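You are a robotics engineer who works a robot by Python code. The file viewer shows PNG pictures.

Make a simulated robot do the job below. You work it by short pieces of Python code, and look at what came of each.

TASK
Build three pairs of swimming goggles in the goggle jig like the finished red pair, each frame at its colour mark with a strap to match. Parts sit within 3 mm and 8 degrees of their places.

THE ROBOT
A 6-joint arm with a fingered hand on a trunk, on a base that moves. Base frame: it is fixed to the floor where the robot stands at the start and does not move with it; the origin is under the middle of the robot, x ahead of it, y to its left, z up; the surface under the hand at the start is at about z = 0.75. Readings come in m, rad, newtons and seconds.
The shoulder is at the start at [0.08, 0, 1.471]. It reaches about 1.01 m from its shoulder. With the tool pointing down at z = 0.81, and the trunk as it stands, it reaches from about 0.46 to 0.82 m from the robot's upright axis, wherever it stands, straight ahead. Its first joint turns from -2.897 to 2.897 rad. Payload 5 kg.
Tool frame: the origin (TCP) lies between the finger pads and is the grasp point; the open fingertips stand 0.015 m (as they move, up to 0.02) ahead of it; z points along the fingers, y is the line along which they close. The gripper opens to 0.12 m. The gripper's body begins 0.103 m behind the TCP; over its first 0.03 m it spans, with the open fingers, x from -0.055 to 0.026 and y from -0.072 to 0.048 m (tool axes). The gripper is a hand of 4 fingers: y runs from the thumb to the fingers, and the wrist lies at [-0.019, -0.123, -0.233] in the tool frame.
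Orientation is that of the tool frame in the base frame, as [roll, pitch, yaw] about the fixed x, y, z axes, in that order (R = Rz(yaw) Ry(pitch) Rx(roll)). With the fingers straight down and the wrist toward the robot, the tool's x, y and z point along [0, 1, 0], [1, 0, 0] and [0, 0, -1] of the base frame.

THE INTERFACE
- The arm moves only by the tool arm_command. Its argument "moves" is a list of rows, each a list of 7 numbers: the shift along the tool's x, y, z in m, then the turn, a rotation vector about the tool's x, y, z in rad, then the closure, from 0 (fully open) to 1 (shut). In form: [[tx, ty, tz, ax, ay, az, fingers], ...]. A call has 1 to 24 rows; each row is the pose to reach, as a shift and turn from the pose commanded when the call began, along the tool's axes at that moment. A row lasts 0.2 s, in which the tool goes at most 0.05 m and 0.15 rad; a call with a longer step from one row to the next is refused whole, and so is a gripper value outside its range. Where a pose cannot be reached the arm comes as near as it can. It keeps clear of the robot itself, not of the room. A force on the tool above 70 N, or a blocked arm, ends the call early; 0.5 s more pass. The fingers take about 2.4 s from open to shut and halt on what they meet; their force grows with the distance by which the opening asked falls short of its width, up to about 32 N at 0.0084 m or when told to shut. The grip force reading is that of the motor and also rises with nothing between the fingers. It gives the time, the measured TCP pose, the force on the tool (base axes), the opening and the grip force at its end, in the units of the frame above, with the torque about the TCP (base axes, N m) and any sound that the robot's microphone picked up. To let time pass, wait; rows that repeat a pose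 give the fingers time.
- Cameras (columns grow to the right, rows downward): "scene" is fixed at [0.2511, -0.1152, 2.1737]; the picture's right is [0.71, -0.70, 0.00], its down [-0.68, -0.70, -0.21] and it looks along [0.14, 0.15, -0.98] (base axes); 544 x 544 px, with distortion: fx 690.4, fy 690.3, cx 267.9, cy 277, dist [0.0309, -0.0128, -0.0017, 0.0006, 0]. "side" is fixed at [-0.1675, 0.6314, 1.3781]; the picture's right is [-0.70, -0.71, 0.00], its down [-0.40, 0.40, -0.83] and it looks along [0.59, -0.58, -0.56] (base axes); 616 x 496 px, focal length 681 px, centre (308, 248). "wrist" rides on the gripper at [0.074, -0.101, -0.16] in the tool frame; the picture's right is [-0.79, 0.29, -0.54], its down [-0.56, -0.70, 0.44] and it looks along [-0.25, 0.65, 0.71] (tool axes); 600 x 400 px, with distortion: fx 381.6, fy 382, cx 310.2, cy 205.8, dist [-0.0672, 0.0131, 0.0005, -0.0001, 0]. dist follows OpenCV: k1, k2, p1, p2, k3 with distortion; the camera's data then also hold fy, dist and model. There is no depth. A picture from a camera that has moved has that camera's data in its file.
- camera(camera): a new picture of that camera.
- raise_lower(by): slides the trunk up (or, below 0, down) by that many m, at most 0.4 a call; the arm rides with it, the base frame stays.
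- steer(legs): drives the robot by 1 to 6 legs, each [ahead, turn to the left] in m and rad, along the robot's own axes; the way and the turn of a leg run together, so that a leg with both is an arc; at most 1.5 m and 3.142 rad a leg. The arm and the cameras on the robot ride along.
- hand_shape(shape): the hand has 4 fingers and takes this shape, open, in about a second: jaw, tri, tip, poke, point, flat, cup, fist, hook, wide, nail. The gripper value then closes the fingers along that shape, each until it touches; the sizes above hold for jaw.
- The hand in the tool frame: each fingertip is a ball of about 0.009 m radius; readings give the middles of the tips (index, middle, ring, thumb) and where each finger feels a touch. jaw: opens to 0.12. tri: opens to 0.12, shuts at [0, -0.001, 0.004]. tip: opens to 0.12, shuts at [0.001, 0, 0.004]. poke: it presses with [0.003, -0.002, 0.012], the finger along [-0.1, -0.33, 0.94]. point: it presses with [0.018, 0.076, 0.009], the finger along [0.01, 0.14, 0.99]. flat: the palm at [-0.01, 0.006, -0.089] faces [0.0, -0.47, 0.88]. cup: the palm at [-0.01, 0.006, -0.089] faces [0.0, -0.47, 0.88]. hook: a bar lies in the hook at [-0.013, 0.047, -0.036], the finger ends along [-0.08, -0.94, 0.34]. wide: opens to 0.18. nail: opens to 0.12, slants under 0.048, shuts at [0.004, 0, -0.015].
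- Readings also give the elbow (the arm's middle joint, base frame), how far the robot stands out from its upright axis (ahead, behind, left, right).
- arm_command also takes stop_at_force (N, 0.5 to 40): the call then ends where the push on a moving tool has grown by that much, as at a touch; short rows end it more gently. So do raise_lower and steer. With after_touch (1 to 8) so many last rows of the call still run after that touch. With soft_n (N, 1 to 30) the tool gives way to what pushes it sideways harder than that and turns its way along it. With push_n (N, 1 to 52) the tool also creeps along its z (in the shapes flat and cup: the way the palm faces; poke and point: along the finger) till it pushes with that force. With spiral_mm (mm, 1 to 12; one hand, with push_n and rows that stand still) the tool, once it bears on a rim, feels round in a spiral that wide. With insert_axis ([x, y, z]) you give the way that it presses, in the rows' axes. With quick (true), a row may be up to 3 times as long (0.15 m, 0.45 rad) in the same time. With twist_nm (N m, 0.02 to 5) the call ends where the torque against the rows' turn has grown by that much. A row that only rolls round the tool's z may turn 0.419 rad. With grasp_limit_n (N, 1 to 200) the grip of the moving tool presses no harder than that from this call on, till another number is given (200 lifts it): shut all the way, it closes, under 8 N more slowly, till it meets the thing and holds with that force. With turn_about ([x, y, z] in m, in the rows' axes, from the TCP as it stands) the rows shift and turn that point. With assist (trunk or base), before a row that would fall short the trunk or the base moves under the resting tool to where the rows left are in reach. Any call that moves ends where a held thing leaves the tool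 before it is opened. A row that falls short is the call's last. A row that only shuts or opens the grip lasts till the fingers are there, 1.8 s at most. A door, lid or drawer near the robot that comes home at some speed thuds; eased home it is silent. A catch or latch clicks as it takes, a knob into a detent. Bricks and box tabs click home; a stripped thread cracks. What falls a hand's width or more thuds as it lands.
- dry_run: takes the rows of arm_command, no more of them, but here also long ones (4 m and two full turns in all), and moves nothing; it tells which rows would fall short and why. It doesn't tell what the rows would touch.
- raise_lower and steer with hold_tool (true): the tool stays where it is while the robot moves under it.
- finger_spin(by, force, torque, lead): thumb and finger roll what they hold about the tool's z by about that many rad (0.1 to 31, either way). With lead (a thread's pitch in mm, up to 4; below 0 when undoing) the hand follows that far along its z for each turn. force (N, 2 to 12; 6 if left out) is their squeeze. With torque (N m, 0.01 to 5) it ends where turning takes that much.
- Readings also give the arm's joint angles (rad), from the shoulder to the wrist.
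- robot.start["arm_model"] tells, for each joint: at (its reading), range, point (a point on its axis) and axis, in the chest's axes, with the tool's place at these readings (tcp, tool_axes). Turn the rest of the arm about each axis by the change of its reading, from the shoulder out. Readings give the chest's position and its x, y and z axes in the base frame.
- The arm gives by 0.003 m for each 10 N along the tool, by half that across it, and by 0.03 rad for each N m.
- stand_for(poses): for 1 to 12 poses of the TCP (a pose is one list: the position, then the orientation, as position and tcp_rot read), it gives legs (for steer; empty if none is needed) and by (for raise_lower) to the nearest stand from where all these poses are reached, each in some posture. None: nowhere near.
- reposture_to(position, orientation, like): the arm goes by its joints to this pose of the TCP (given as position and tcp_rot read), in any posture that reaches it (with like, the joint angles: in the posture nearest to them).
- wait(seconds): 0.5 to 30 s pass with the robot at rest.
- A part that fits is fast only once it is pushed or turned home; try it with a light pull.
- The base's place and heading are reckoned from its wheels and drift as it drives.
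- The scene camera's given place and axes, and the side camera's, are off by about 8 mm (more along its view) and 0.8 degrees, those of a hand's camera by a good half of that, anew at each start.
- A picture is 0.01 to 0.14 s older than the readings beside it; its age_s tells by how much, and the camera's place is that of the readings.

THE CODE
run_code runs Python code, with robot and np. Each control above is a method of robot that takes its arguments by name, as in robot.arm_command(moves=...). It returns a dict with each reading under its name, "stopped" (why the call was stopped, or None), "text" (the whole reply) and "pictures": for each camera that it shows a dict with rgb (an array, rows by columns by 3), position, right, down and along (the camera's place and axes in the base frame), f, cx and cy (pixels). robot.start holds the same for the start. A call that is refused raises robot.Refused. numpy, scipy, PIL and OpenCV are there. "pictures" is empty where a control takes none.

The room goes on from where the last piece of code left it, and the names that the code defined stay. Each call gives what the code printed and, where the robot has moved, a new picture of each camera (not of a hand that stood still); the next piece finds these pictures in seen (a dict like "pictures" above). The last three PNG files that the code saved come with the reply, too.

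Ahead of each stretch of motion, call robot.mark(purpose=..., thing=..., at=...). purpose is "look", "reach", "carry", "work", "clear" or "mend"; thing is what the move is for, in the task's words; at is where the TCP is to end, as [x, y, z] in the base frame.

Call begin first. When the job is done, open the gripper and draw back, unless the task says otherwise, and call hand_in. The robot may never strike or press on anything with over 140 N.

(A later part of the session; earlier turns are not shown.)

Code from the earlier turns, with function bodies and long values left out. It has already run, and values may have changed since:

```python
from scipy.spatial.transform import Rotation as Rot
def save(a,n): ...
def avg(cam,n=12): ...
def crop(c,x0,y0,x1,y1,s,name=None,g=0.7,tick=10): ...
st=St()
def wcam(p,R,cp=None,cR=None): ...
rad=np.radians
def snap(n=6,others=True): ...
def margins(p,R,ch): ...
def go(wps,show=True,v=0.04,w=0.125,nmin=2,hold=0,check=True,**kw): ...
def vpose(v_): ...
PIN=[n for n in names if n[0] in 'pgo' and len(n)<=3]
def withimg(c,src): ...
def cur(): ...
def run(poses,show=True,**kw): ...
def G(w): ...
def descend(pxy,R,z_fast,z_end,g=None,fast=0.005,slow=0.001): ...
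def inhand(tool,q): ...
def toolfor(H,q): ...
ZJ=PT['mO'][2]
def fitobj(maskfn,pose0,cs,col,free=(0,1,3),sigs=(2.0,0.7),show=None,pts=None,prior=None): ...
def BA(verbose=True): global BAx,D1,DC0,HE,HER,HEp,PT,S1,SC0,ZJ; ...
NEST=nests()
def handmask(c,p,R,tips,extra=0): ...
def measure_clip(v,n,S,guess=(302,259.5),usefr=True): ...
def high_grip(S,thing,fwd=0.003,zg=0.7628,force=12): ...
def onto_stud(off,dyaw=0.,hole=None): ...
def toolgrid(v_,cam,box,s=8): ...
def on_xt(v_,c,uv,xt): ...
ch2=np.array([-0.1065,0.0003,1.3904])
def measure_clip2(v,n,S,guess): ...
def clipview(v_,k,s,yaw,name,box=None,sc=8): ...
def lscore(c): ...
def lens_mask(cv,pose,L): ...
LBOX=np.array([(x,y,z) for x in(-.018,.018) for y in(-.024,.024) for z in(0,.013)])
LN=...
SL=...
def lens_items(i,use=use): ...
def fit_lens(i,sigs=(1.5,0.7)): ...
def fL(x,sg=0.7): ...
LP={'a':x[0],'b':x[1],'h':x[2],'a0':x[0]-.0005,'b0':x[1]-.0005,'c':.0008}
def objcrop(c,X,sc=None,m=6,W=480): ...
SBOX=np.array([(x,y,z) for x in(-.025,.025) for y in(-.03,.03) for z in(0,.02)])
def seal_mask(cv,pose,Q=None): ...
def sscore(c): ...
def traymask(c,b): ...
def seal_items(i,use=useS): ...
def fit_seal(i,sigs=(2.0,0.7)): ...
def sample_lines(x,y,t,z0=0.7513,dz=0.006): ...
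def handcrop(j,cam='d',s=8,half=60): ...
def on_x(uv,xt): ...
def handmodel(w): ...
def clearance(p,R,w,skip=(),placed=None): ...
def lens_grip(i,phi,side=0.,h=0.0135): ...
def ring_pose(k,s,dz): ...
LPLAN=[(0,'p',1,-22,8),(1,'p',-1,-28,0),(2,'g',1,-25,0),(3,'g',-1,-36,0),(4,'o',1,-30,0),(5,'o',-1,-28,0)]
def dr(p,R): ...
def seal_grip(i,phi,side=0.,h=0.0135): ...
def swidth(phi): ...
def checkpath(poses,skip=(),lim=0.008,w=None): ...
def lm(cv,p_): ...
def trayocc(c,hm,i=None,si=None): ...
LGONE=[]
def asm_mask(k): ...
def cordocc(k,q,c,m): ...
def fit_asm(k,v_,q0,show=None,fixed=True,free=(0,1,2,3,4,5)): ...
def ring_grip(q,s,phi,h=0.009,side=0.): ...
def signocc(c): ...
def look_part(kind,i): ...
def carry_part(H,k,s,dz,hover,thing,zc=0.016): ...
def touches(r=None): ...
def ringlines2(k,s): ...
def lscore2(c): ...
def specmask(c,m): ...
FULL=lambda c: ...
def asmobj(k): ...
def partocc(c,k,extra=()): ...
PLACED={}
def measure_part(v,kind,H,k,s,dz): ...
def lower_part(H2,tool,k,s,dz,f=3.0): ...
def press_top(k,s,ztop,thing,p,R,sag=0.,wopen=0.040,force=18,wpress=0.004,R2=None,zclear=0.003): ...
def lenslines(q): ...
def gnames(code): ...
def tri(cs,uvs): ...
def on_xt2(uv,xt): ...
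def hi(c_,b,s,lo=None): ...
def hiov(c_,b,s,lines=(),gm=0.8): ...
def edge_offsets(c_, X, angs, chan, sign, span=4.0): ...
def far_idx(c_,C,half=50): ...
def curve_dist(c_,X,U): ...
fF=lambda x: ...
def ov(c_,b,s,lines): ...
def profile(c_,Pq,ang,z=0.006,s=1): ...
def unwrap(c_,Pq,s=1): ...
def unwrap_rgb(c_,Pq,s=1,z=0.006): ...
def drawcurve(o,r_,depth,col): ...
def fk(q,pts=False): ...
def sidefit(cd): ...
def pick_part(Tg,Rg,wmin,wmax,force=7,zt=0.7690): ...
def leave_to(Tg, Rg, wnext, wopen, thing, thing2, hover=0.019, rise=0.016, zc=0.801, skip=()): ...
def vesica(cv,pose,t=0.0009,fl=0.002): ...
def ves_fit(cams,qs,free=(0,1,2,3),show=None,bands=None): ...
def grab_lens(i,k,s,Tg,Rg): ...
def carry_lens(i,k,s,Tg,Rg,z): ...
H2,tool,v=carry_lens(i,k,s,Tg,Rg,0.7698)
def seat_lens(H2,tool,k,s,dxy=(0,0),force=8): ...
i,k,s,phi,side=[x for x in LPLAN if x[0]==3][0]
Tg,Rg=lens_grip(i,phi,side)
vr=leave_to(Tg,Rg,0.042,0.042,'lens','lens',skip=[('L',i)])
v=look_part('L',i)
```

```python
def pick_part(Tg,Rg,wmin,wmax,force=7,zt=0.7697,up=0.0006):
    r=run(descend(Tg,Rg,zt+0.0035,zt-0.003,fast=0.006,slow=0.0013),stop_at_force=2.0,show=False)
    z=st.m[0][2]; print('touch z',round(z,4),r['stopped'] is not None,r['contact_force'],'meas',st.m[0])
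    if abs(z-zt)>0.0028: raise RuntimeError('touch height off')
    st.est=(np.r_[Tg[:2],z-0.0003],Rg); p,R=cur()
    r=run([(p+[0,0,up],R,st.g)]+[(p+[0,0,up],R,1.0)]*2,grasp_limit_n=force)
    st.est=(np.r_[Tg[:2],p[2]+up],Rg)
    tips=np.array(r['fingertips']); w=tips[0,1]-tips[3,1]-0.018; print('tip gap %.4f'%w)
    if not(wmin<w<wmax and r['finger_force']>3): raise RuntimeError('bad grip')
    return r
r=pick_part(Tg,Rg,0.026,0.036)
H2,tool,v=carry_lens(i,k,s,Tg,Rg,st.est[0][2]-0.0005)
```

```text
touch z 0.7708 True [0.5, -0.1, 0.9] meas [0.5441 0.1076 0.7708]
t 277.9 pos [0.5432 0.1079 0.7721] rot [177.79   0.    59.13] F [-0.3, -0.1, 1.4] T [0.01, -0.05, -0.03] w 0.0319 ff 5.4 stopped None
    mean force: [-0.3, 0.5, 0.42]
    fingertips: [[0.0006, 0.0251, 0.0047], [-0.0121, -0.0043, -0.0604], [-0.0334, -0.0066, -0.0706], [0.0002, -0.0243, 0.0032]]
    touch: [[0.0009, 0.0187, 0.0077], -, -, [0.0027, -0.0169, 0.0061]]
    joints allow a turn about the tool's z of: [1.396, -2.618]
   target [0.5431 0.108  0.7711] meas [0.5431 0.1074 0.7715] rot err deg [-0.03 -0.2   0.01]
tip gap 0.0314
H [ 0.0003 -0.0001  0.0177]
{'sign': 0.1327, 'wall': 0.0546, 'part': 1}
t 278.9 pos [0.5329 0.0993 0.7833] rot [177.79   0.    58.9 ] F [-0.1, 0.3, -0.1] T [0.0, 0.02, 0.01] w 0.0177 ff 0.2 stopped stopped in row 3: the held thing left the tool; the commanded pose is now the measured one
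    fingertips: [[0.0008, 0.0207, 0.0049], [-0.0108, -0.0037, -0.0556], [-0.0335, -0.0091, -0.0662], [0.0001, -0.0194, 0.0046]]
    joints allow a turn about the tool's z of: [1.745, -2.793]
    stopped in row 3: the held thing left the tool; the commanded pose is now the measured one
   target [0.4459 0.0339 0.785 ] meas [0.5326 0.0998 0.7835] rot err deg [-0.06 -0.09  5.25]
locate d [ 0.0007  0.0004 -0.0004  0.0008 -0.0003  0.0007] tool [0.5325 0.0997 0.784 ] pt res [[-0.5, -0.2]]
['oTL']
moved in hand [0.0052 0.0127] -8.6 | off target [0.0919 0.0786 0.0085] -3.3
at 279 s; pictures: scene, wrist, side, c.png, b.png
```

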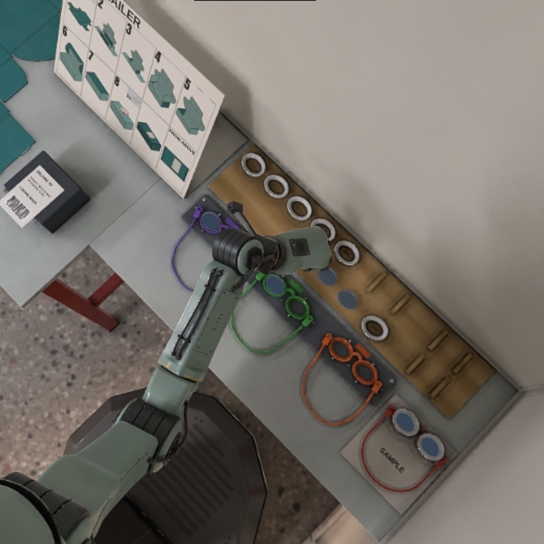

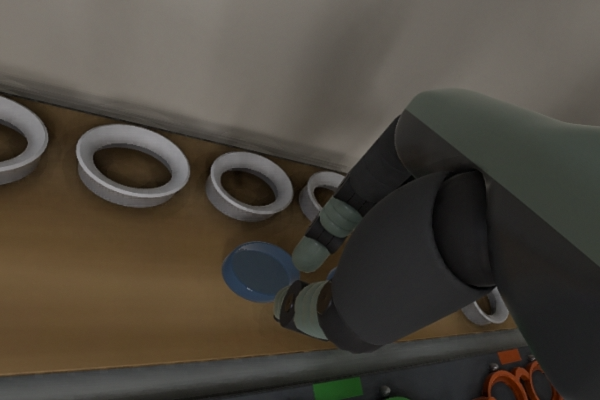

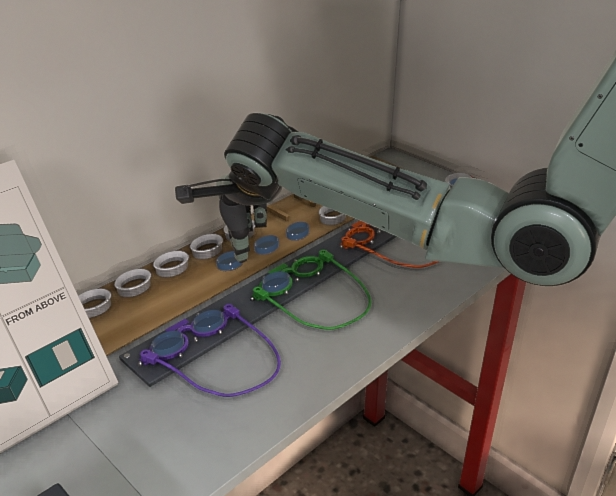

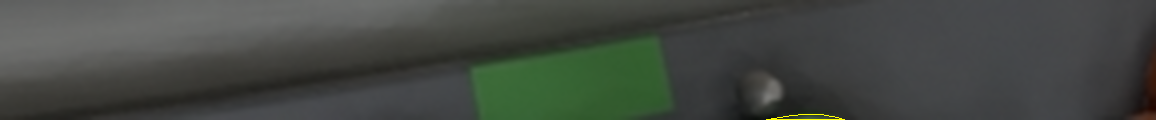

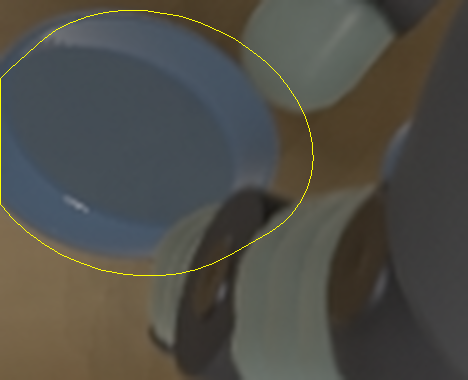

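```python
LGONE.remove(3)
v=snap(); p,R=vpose(v); c=withimg(wcam(p,R,HEp,HER),v['w']); hm=handmask(None,None,None,v['tips'])
qq=np.r_[LN[3][:4],0,0].astype(float)
for it in range(2): qq=fitobj(lm,qq,[(c,trayocc(c,hm,3))],lscore,pts=LBOX,show='a.png',prior=[.005,.005,.003,.3,1,1])
print(LN[3],qq,np.degrees(qq[3]))
qs3=fitobj(lambda cv,p_:seal_mask(cv,p_),SL[3],[(c,trayocc(c,hm,None,3))],sscore,pts=SBOX,show='b.png',prior=[.002,.002,.003,.1,1,1]); print(SL[3],qs3)
qs2=fitobj(lambda cv,p_:seal_mask(cv,p_),SL[2],[(c,trayocc(c,hm,None,2))],sscore,pts=SBOX,prior=[.002,.002,.003,.1,1,1]); print(SL[2],qs2)
LN[3]=type(LN[3])(qq[:4]) if not isinstance(LN[3],np.ndarray) else qq[:len(LN[3])].copy()
for ph in (-20,-25,-30,-36):
    for w_ in (0.040,):
        Tg,Rg=lens_grip(3,ph,0); print(ph,clearance(Tg,Rg,w_,[('L',j) for j in LGONE+[3]]),2/np.hypot(np.cos(rad(ph))/LP['b'],np.sin(rad(ph))/LP['a']))
print(st.est,p)
```

```text
[np.float64(0.5426447546730941), np.float64(0.10860353882910735), 0.7515, np.float64(0.08984469888735508)] [ 0.5456  0.1087  0.7515 -0.1092  0.      0.    ] -6.257597812244638
[np.float64(0.600338673265591), np.float64(0.11076528654714764), 0.7515, np.float64(0.08067328402752136)] [0.6003 0.1121 0.7515 0.0618 0.     0.    ]
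[np.float64(0.6006678180349492), np.float64(0.18002994111871073), 0.7515, np.float64(-0.06506590970905955)] [ 0.6001  0.1806  0.7515 -0.0495  0.      0.    ]
-20 ({'sign': 0.1342, 'wall': 0.0473, 'part': -0.0017}, ('S', 3)) 0.03379472058009416
-25 ({'sign': 0.126, 'wall': 0.0488, 'part': 0.0005}, ('S', 3)) 0.03431446648783735
-30 ({'sign': 0.1189, 'wall': 0.0506, 'part': 0.0028}, ('S', 3)) 0.03494763377357574
-36 ({'sign': 0.1121, 'wall': 0.053, 'part': 0.0059}, ('S', 3)) 0.035852033004527904
(array([0.5325, 0.0997, 0.784 ]), array([[ 0.5171,  0.8554,  0.0315],
       [ 0.8559, -0.5167, -0.019 ],
       [-0.    ,  0.0368, -0.9993]])) [0.532  0.0994 0.7845]
at 279 s; pictures: a.png, b.png
```

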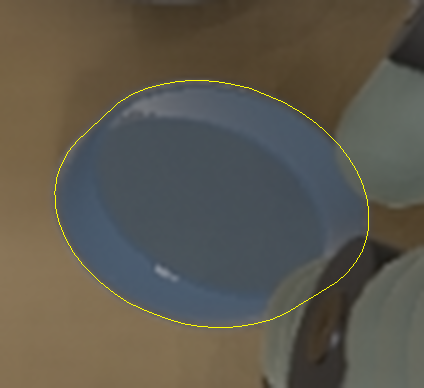

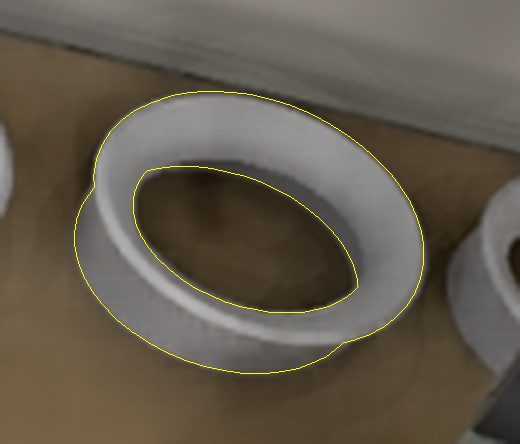

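```python
i,k,s=3,'g',-1
st.est=(p,st.est[1]); st.g=G(0.022)
Tg,Rg=lens_grip(3,-27,0); Tg=Tg-np.r_[Rg[:2,1],0]*0.0008
robot.mark(purpose='mend',thing='lens',at=list(Tg))
r=go([(Tg+[0,0,0.018],Rg,G(0.040))],v=0.012,nmin=3,hold=1)
LN3=np.array(LN[3],float).copy()
v=look_part('L',3)
def pick_deep(Tg,Rg,wmin,wmax,force=6,zt=0.7700,press=0.0015):
    r=run(descend(Tg,Rg,zt+0.0035,zt-0.0035,fast=0.006,slow=0.0013),stop_at_force=2.5,show=False)
    z=st.m[0][2]; print('touch z',round(z,4),r['stopped'] is not None,r['contact_force'],'meas',st.m[0])
    if abs(z-zt)>0.0028: raise RuntimeError('touch height off')
    st.est=(np.r_[Tg[:2],z-0.0003],Rg); p,R=cur()
    r=run([(p-[0,0,press],R,1.0)]*2+[(p-[0,0,press*0.3],R,1.0)]*3,grasp_limit_n=force)
    st.est=(np.r_[Tg[:2],p[2]-press*0.3],Rg)
    tips=np.array(r['fingertips']); w=tips[0,1]-tips[3,1]-0.018; print('tip gap %.4f'%w)
    if not(wmin<w<wmax and r['finger_force']>3): raise RuntimeError('bad grip')
    return r
r=pick_deep(Tg,Rg,0.026,0.036)
save(hiov(avg('wrist',4),(220,220,360,360),8),'a.png')
```

```text
t 280.8 pos [0.5453 0.1085 0.7891] rot [177.73  -0.06  56.49] F [-1.0, 0.1, 0.1] T [-0.02, 0.02, 0.01] w 0.0344 ff 0.0 stopped None
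    fingertips: [[0.0, 0.0289, 0.0051], [-0.0108, -0.0037, -0.0556], [-0.0328, -0.0079, -0.066], [-0.0006, -0.0293, 0.0037]]
    joints allow a turn about the tool's z of: [1.396, -2.793]
   target [0.5453 0.1086 0.787 ] meas [0.5446 0.1084 0.7885] rot err deg [-0.02 -0.22 -0.21]
L 3 seen off by [-0.0019 -0.0013] -0.2
touch z 0.7704 True [-0.2, 0.2, 0.0] meas [0.5436 0.1067 0.7704]
t 284.4 pos [0.544  0.1063 0.7706] rot [177.73  -0.06  56.49] F [-0.7, -0.2, 0.1] T [0.0, -0.04, 0.06] w 0.0292 ff 6.1 stopped None
    mean force: [0.14, 0.01, 0.37]
    fingertips: [[0.0015, 0.0213, 0.0048], [-0.0108, -0.0037, -0.0634], [-0.0335, -0.0074, -0.0732], [-0.0004, -0.0269, 0.0041]]
    touch: [[-0.0002, 0.0154, 0.0054], -, -, [0.0018, -0.0181, 0.0055]]
    joints allow a turn about the tool's z of: [1.396, -2.618]
   target [0.5453 0.1086 0.7697] meas [0.5436 0.107  0.7703] rot err deg [-0.01 -0.25 -0.24]
tip gap 0.0302
at 284 s; pictures: scene, wrist, side, b.png, a.png
```

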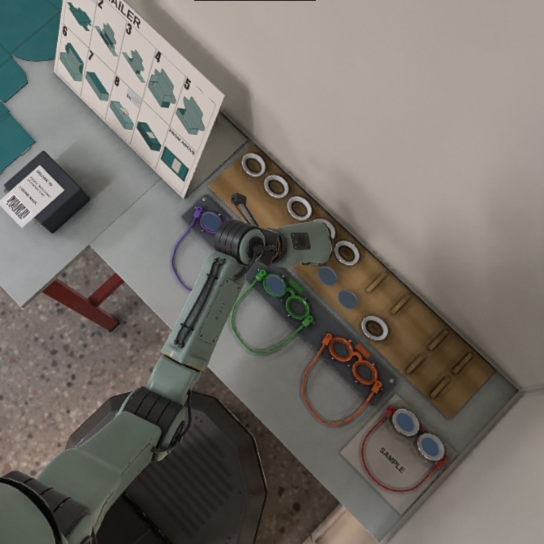

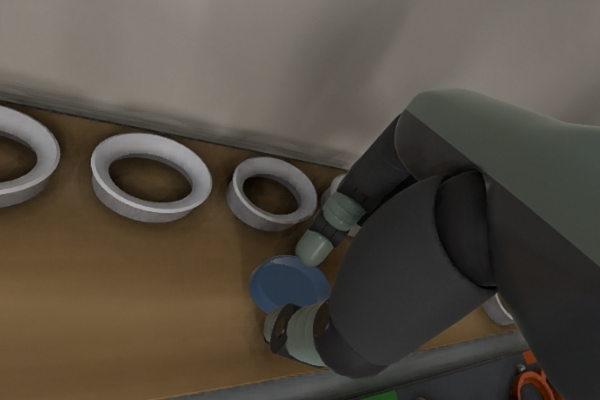

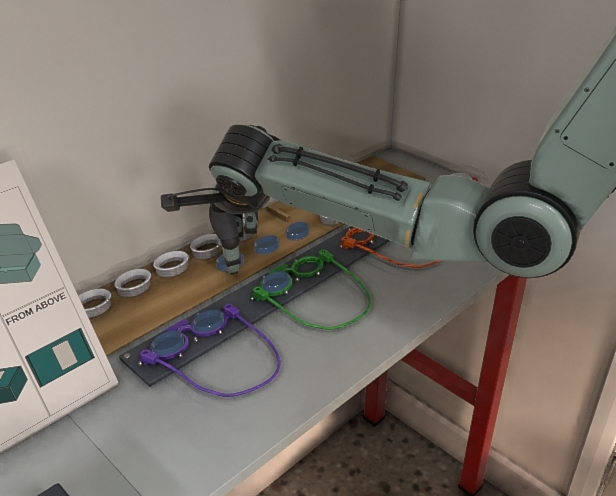

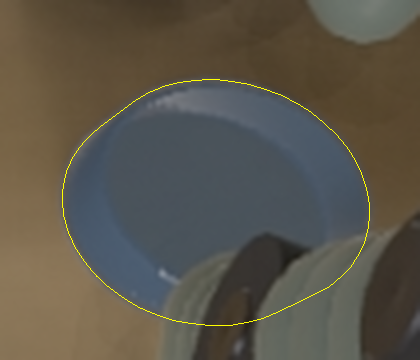

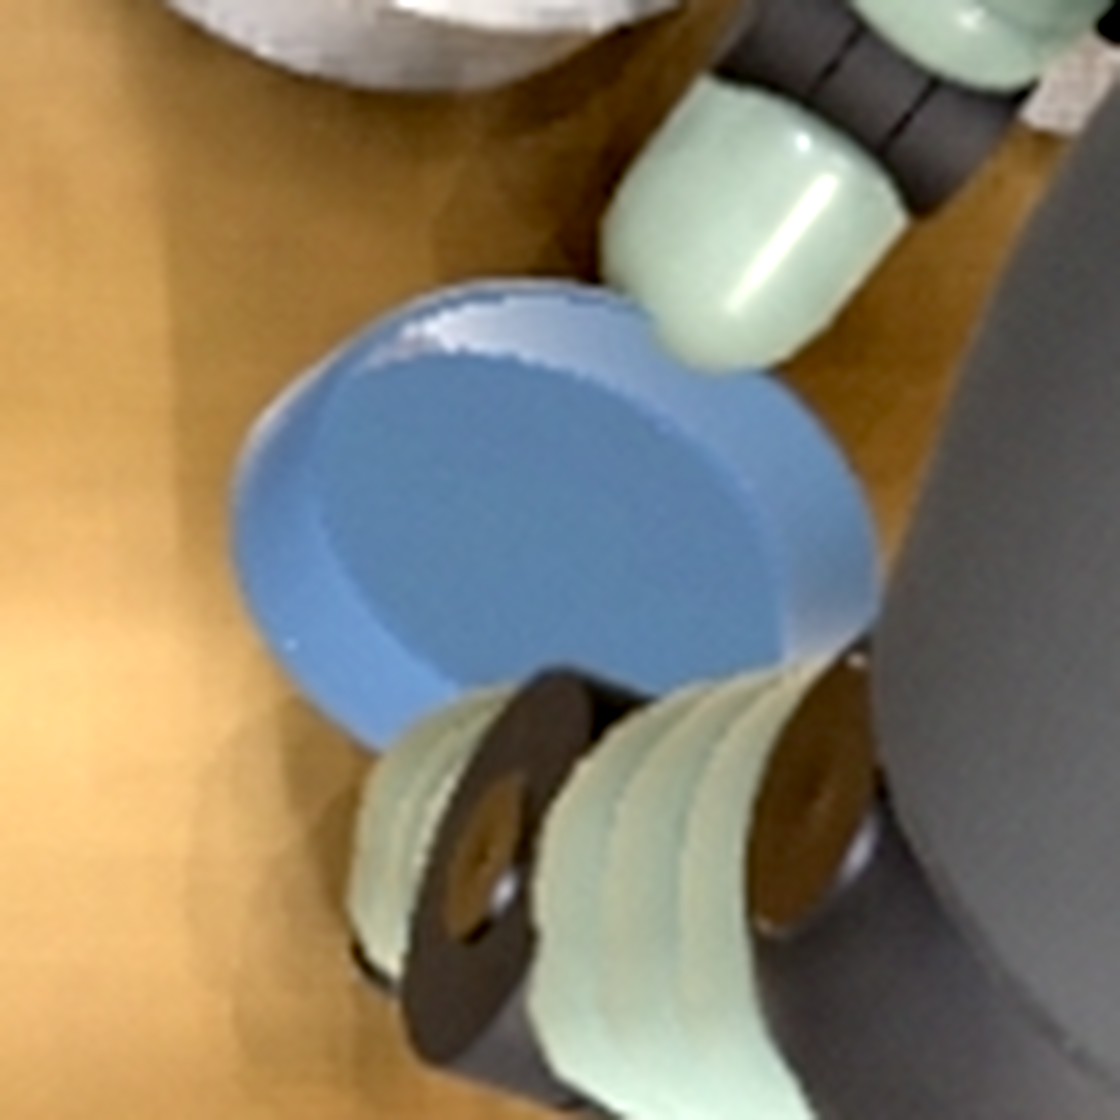

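```python
def carry_lens(i,k,s,Tg,Rg,z):
    tips=np.array(st.r['fingertips']); off=(tips[0,1]+tips[3,1])/2
    H=inhand((np.r_[Tg[:2],z],Rg),np.r_[LN[i][:2],0.7528,LN[i][3]]); H=(np.array([H[0][0]+0.0005,off+0.0003,H[0][2]]),H[1]); LGONE.append(i); print('H',H[0])
    v,Tp,Rp=carry_part(H,k,s,0.0015,0.0095,'lens')
    if st.r['stopped']: raise RuntimeError(st.r['stopped'])
    H2,tool=measure_part(v,'L',H,k,s,0.0015)
    return H2,tool,v
H2,tool,v=carry_lens(i,k,s,Tg,Rg,0.7697)
```

```text
H [ 0.0008 -0.0025  0.0169]
{'sign': 0.1278, 'wall': 0.053, 'part': 1}
t 286.3 pos [0.4465 0.0326 0.7858] rot [178.13  -0.23  62.28] F [0.2, -1.0, -0.1] T [0.03, 0.02, -0.01] w 0.0298 ff 6.2 stopped None
    fingertips: [[0.0015, 0.0213, 0.0048], [-0.011, -0.003, -0.0691], [-0.0327, -0.0057, -0.0782], [0.0, -0.0258, 0.0033]]
    touch: [[-0.0005, 0.0148, 0.0065], -, -, [0.0018, -0.019, 0.0048]]
    joints allow a turn about the tool's z of: [1.396, -2.618]
   target [0.4478 0.0323 0.7842] meas [0.4469 0.0321 0.7853] rot err deg [ 0.35 -0.03 -0.41]
locate d [-0.0001  0.0002 -0.0004 -0.     -0.0002 -0.0006] tool [0.4472 0.0321 0.7845] pt res [[0.4, 0.2], [-0.1, 0.8], [0.4, 0.1], [0.3, 0.5], [-0.0, -0.2]]
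['gL', 'gTL', 'gBL', 'gN', 'oBR']
moved in hand [0.0001 0.0002] 0.5 | off target [-0.0005  0.0002  0.0098] 0.1
at 286 s; pictures: scene, wrist, side, c.png, b.png
```

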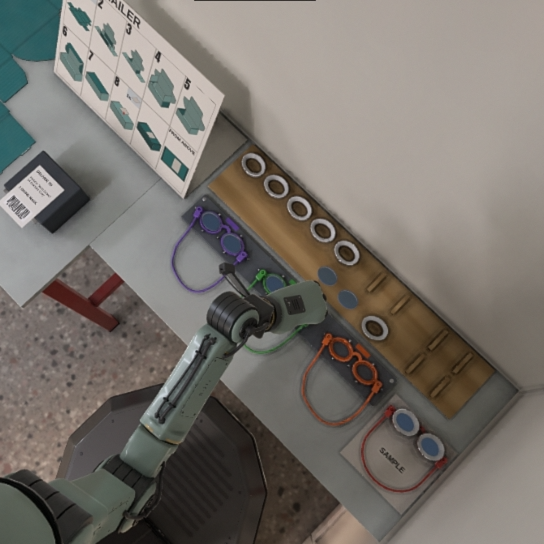

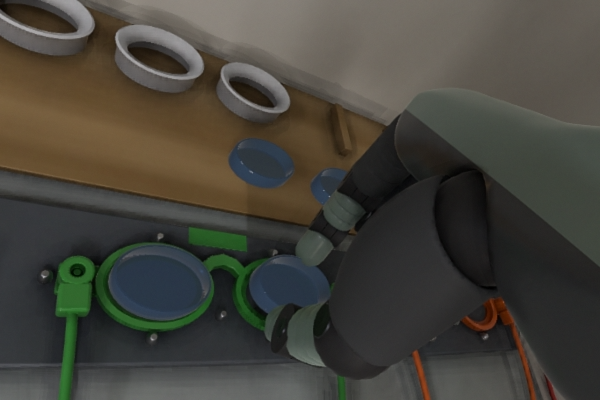

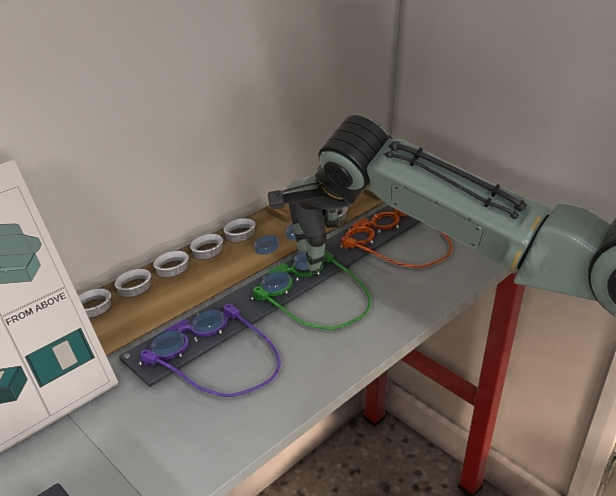

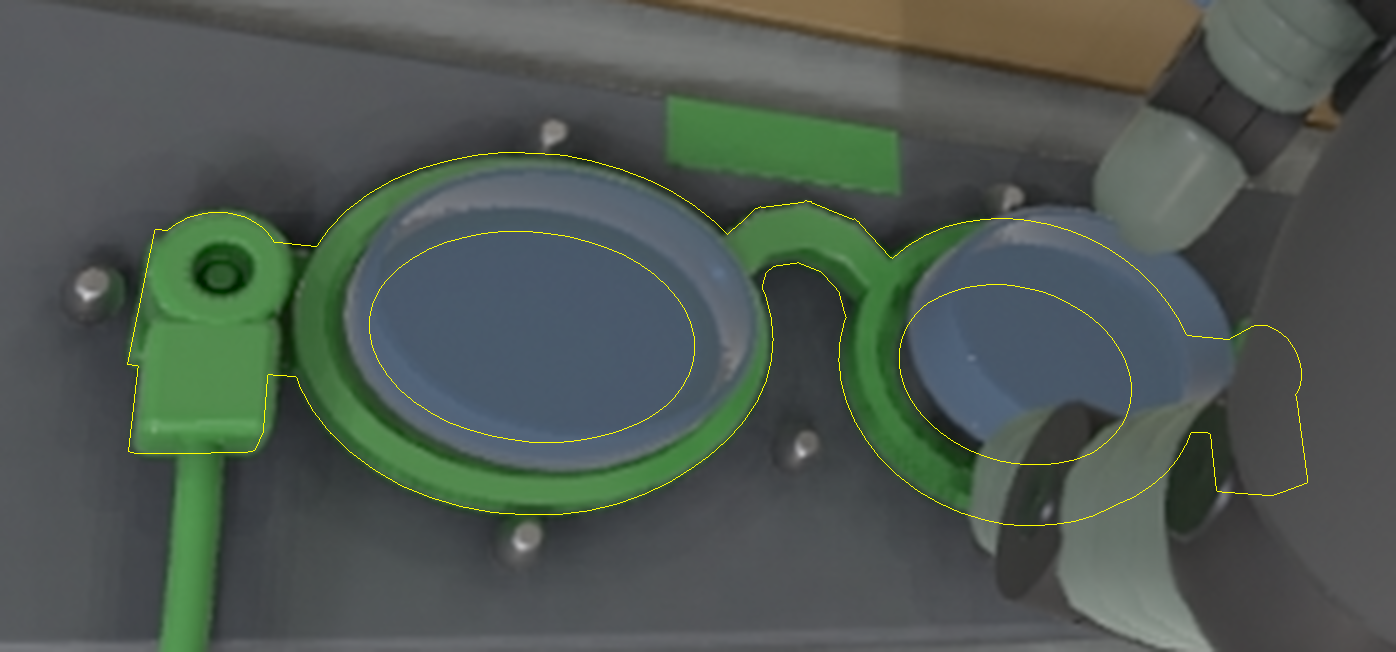

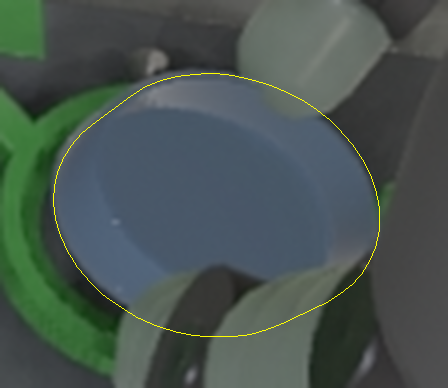

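```python
def seat_lens(H2,tool,k,s,dxy=(0,0),force=8):
    p,R=cur(); Tp,Rp=toolfor(H2,ring_pose(k,s,0.0015)); Tp[:2]+=dxy
    dR=Rot.from_matrix(Rp@tool[1].T).as_rotvec(); Rp=Rot.from_rotvec([0,0,dR[2]]).as_matrix()@R
    r=run(descend(Tp,Rp,Tp[2]+0.0058,Tp[2]-0.0022,fast=0.002,slow=0.0016),stop_at_force=5,show=False)
    z=st.m[0][2]; print('resistance %.4f above seat'%(z-Tp[2]),r['stopped'] is not None,r['contact_force'],r['gripper_width'],'z',z,[l for l in r['text'].split('\n') if 'sound' in l or 'hear' in l])
    st.est=(np.r_[Tp[:2],(z-0.0005) if r['stopped'] else Tp[2]-0.0022],Rp)
    if z-Tp[2]>0.0042 or z-Tp[2]<0.0022: return z-Tp[2]
    p,R=cur(); r=run([(p-[0.0005,0.0003,0],R,1.0)]*5,push_n=force,grasp_limit_n=12)
    z=st.m[0][2]; st.est=(np.r_[p[:2]-[0.0005,0.0003],z-0.00053*np.linalg.norm(r['contact_force'])],R); print('pushed to %.4f above seat'%(z-Tp[2]))
    return z-Tp[2]
gap=seat_lens(H2,tool,k,s,(-0.0004,0.0003))
v=snap(); save(hiov(v['w'],(180,220,360,360),7),'a.png')
```

```text
resistance 0.0015 above seat True [0.9, 0.1, 1.9] 0.0305 z 0.7762220354174367 []
at 288 s; pictures: scene, wrist, side, a.png
```

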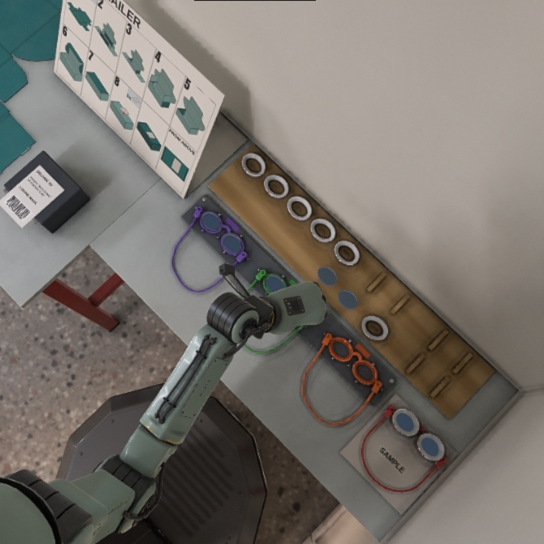

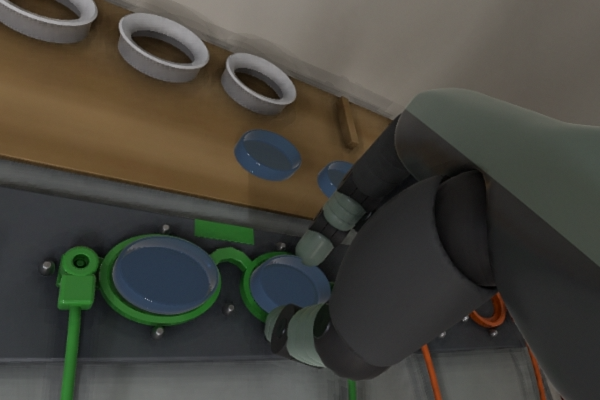

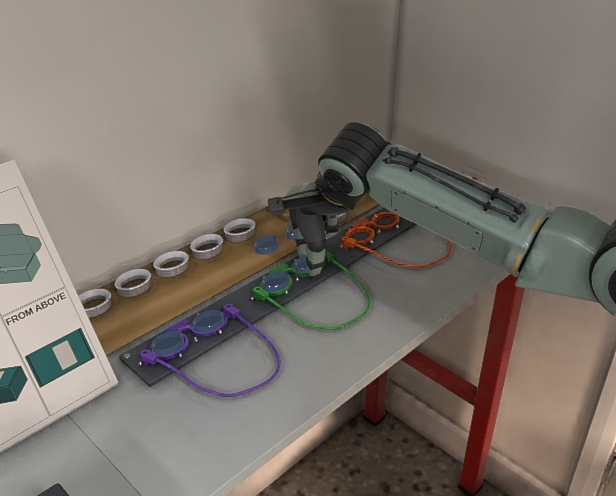

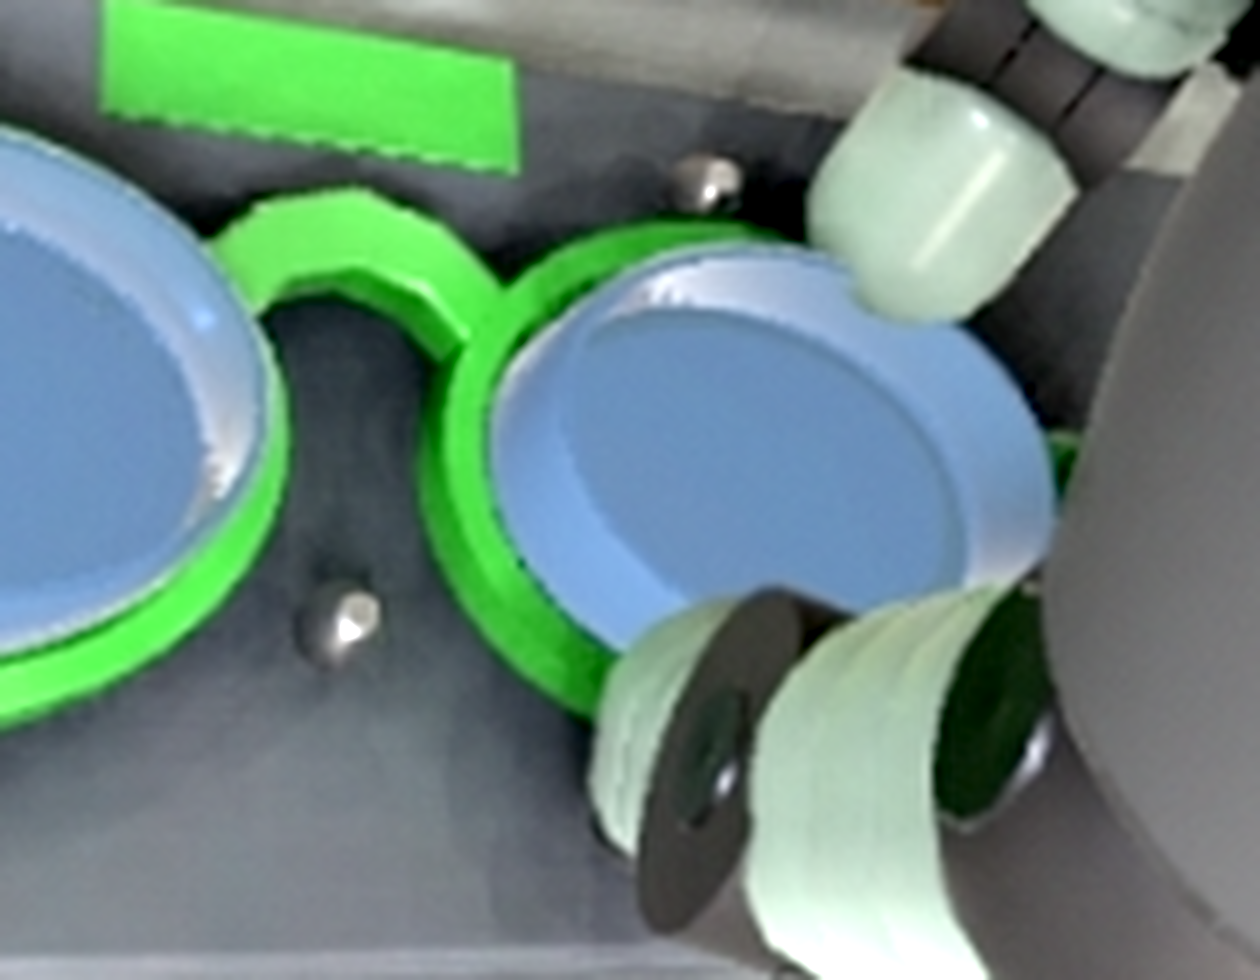

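```python
PLACED[(k,s)]=('L',np.r_[ring_pose(k,s,0.0025),0,0])
for i_,k_,s_ in ((4,'o',1),(5,'o',-1)):
  for ph in (-10,-15,-20,-25,-30):
    Tg,Rg=lens_grip(i_,ph,0); H_=inhand((Tg,Rg),np.r_[LN[i_][:2],0.7528,LN[i_][3]]); Tp_,Rp_=toolfor(H_,ring_pose(k_,s_,0.0015))
    print(i_,ph,clearance(Tg,Rg,0.040,[('L',j) for j in LGONE+[4,i_]]),margins(Tg,Rg,ch2)[0],margins(Tp_,Rp_,ch2)[0],margins(Tp_,Rp_,ch2)[1].round(2))
```

```text
4 -10 ({'sign': 0.2383, 'wall': 0.052, 'part': 0.0004}, ('S', 4)) 2.148937820546479e-14 2.79203158702704e-09 [ 0.25 -0.07  0.    1.81  0.06 -1.07 -0.1 ]
4 -15 ({'sign': 0.228, 'wall': 0.0523, 'part': 0.0014}, ('S', 4)) 4.434627631256119e-09 1.3118571832645847e-10 [ 0.22 -0.07  0.    1.82 -0.03 -1.07  0.04]
4 -20 ({'sign': 0.2183, 'wall': 0.053, 'part': 0.003}, ('S', 4)) 2.0817804678151817e-10 4.236061273909902e-12 [ 0.19 -0.07  0.    1.82 -0.11 -1.07  0.17]
4 -25 ({'sign': 0.2093, 'wall': 0.0541, 'part': 0.0045}, ('S', 4)) 5.080931045617439e-12 8.020127477088826e-14 [ 0.15 -0.07  0.    1.82 -0.19 -1.09  0.31]
4 -30 ({'sign': 0.2011, 'wall': 0.0554, 'part': 0.0065}, ('S', 4)) 6.376870211881406e-14 1.150901367902325e-08 [ 0.12 -0.07  0.    1.81 -0.27 -1.12  0.43]
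5 -10 ({'sign': 0.3055, 'wall': 0.0577, 'part': 0.0318}, ('S', 5)) 3.7331501622648214e-11 3.134802659249301e-14 [ 0.42 -0.01  0.    1.76  0.18 -1.08 -0.29]
5 -15 ({'sign': 0.2952, 'wall': 0.058, 'part': 0.0301}, ('S', 5)) 1.362879402689121e-12 8.53934979261485e-09 [ 0.39 -0.02  0.    1.77  0.1  -1.07 -0.16]
5 -20 ({'sign': 0.2855, 'wall': 0.0585, 'part': 0.0277}, ('S', 5)) 3.1338428029837144e-14 4.88956541833755e-10 [ 0.36 -0.03  0.    1.77  0.02 -1.06 -0.02]
5 -25 ({'sign': 0.2764, 'wall': 0.0594, 'part': 0.0256}, ('S', 5)) 9.447676513262007e-09 1.8950300436540234e-11 [ 0.33 -0.03  0.    1.78 -0.07 -1.07  0.11]
5 -30 ({'sign': 0.2682, 'wall': 0.0606, 'part': 0.0241}, ('S', 5)) 5.726178218597413e-10 4.42424009485714e-13 [ 0.3  -0.03  0.    1.78 -0.15 -1.08  0.24]
at 288 s; pictures: none, as the robot has not moved
```

```python
for n in PIN:
    if n[0]=='o': print(n,((PT[n]-np.r_[NEST['o'][:2],ZJ])*1000).round(1))
def pinclear(p,R,w,k):
    Hm=handmodel(w); X=p+Hm[:,:3]@R.T; return min((np.linalg.norm(X-PT[n],axis=1)-Hm[:,3]-0.0015).min() for n in PIN if n[0]==k)
for i_,k_,s_ in ((4,'o',1),(5,'o',-1)):
  for ph in (-15,-20,-25,-30):
    Tg,Rg=lens_grip(i_,ph,0); H_=inhand((Tg,Rg),np.r_[LN[i_][:2],0.7528,LN[i_][3]]); Tp_,Rp_=toolfor(H_,ring_pose(k_,s_,0.0025))
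    print(i_,ph,round(pinclear(Tp_,Rp_,0.03,k_),4),round(pinclear(Tp_,Rp_,0.042,k_),4))
```

```text
oL [-0.1 79.1  5. ]
oTL [24.8 33.1  4.8]
oTR [ 24.8 -33.2   4.8]
oBL [-24.6  33.    4.8]
oN [-13.1   0.1   4.8]
oBR [-24.9 -33.    4.9]
oR [ -0.1 -79.    4.8]
4 -15 0.0005 0.0015
4 -20 0.0016 0.0028
4 -25 0.0029 0.0043
4 -30 0.0044 0.006
5 -15 0.0007 0.0013
5 -20 0.0018 0.0027
5 -25 0.0032 0.0043
5 -30 0.0047 0.006
at 288 s; pictures: none, as the robot has not moved
```

```python
i,k,s=4,'o',1
Tg,Rg=lens_grip(i,-24,0)
vr=leave_to(Tg,Rg,0.040,0.042,'lens','lens',skip=[('L',i)])
v=look_part('L',i)
save(crop(vr['w'],20,200,380,390,3.6),'a.png')
```

```text
released 0.0433 [0.7, 0.3, 0.0] None []
{'sign': 0.2141, 'wall': 0.0538, 'part': 0.0135}
t 291.9 pos [0.5374 0.0356 0.7889] rot [178.08   0.11  67.61] F [0.0, -0.3, 0.3] T [0.03, 0.01, 0.0] w 0.0399 ff 0.0 stopped None
    fingertips: [[-0.0003, 0.0294, 0.0049], [-0.0122, -0.0043, -0.0551], [-0.0332, -0.0097, -0.065], [0.0, -0.0298, 0.003]]
    joints allow a turn about the tool's z of: [2.094, -2.618]
   target [0.5385 0.0364 0.788 ] meas [0.5375 0.0353 0.7886] rot err deg [-0.03  0.16 -0.16]
L 4 seen off by [ 0.0006 -0.0008] -0.3
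at 292 s; pictures: scene, wrist, side, b.png, a.png
```

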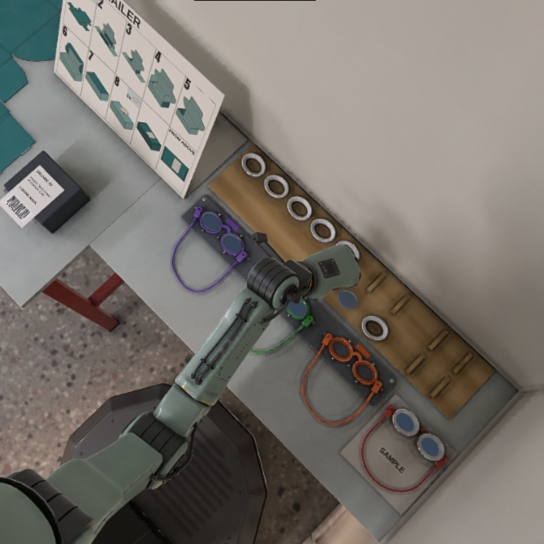

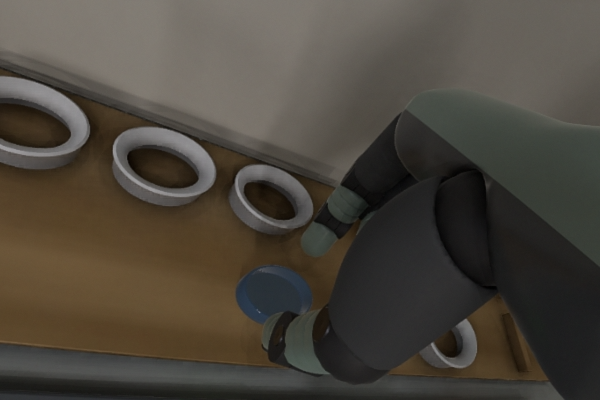

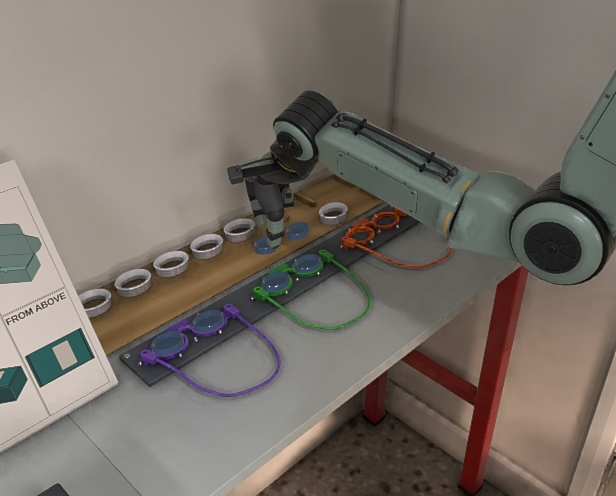

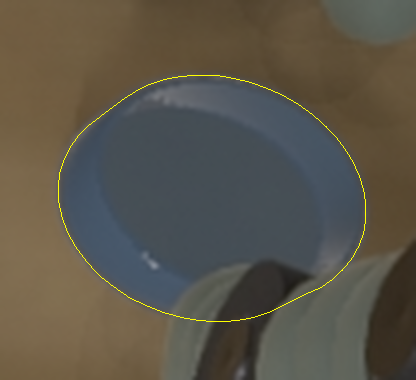

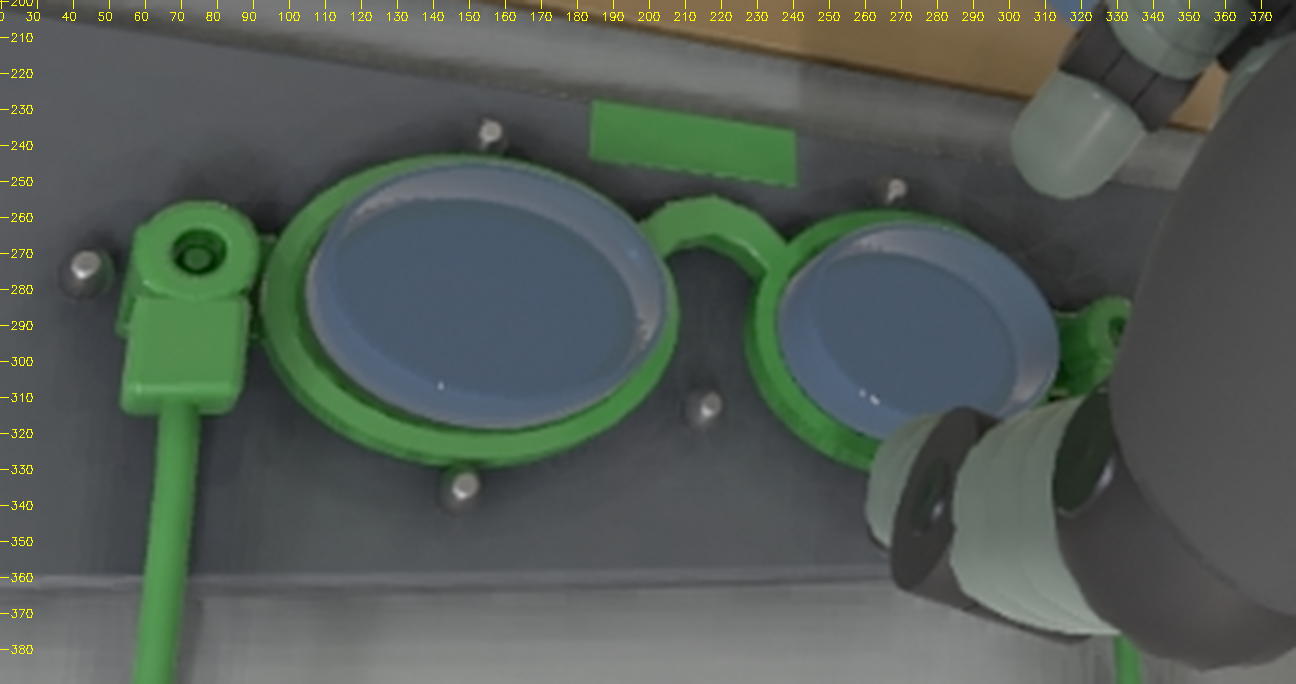

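```python
r=pick_deep(Tg,Rg,0.026,0.036)
tc=touches(r); print(tc)
assert tc[:,2].mean()<0.0078
H2,tool,v=carry_lens(i,k,s,Tg,Rg,0.7697)
```

```text
touch z 0.771 True [0.1, -0.3, 0.7] meas [0.5386 0.0362 0.771 ]
t 295.4 pos [0.5393 0.0369 0.7713] rot [177.96   0.06  67.61] F [-0.9, 0.3, 2.7] T [0.02, 0.0, 0.01] w 0.027 ff 5.7 stopped None
    mean force: [-0.94, 0.55, 2.9]
    fingertips: [[0.0003, 0.0212, 0.0052], [-0.0121, -0.0039, -0.0611], [-0.033, -0.0085, -0.071], [0.0002, -0.0269, 0.0029]]
    touch: [[0.0002, 0.014, 0.0064], -, -, [0.0019, -0.0215, 0.0069]]
    joints allow a turn about the tool's z of: [1.92, -2.443]
   target [0.5385 0.0364 0.7702] meas [0.539  0.0361 0.7708] rot err deg [ 0.03  0.04 -0.14]
tip gap 0.0301
[[ 0.0002  0.014   0.0064]
 [ 0.0019 -0.0215  0.0069]]
H [ 0.0008 -0.0026  0.0169]
{'sign': 0.2164, 'wall': 0.0562, 'part': 1}
t 297.7 pos [ 0.4485 -0.0929  0.7842] rot [177.73   0.11  66.75] F [0.1, 0.2, -0.1] T [0.03, 0.01, 0.02] w 0.0252 ff 5.8 stopped None
    fingertips: [[0.0003, 0.0212, 0.0052], [-0.0107, -0.0031, -0.0702], [-0.0332, -0.0067, -0.0784], [0.0002, -0.026, 0.0038]]
    touch: [[0.0001, 0.0156, 0.0074], -, -, [0.0021, -0.0174, 0.0065]]
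    joints allow a turn about the tool's z of: [1.745, -2.443]
   target [ 0.448  -0.0909  0.7842] meas [ 0.4479 -0.0932  0.7847] rot err deg [-0.21 -0.23  0.26]
locate d [-0.0003  0.001  -0.0012 -0.001   0.0001  0.0013] tool [ 0.4473 -0.0918  0.7836] pt res [[0.3, 0.7], [0.3, 1.0], [0.0, 0.2]]
['gTR', 'gR', 'oL']
moved in hand [-0.0004  0.0006] 1.1 | off target [-0.0009 -0.0004  0.0089] 1.3
at 298 s; pictures: scene, wrist, side, c.png, b.png
```

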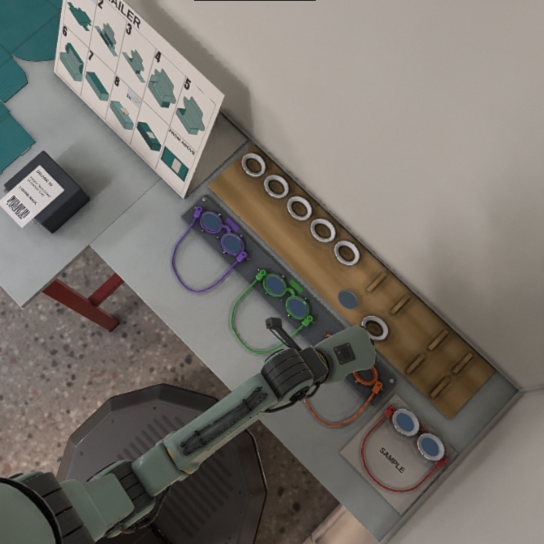

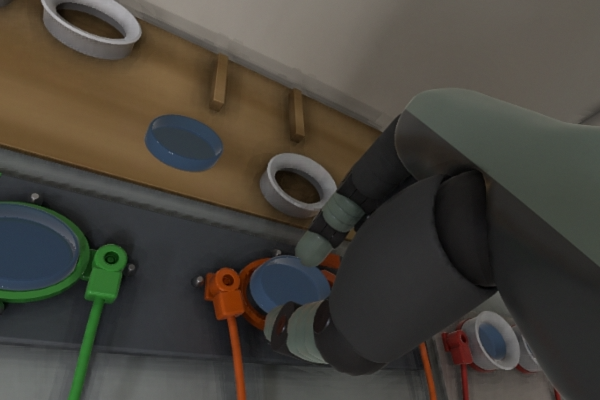

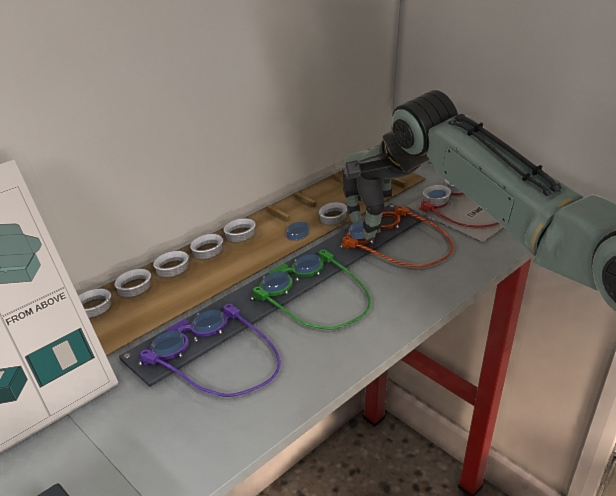

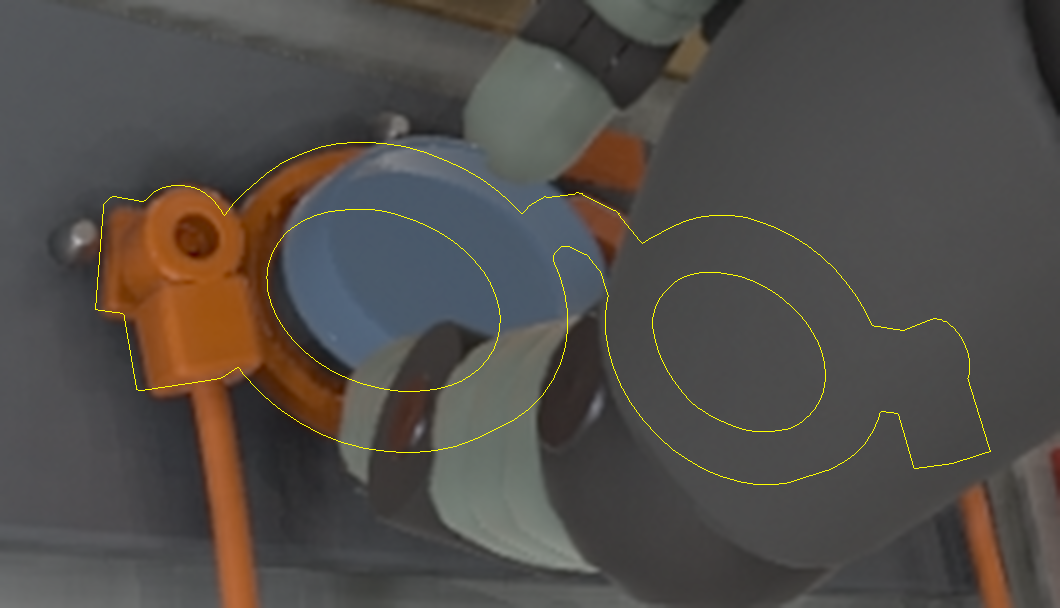

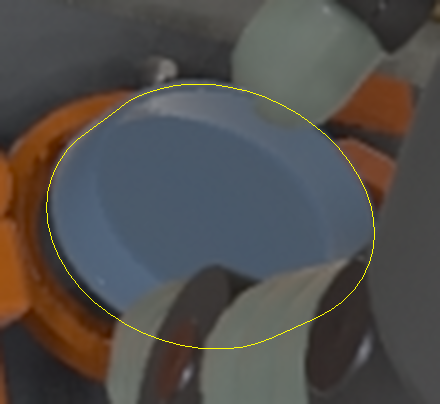

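```python
gap=seat_lens(H2,tool,k,s,(-0.0009,0.0002))
v=snap(); save(hiov(v['w'],(180,220,360,360),7),'a.png'); save(hiov(v['w'],(420,290,560,390),9),'b.png')
```

```text
resistance 0.0018 above seat True [-1.5, -0.1, 0.0] 0.0252 z 0.7765307832330448 []
at 300 s; pictures: scene, wrist, side, a.png, b.png
```

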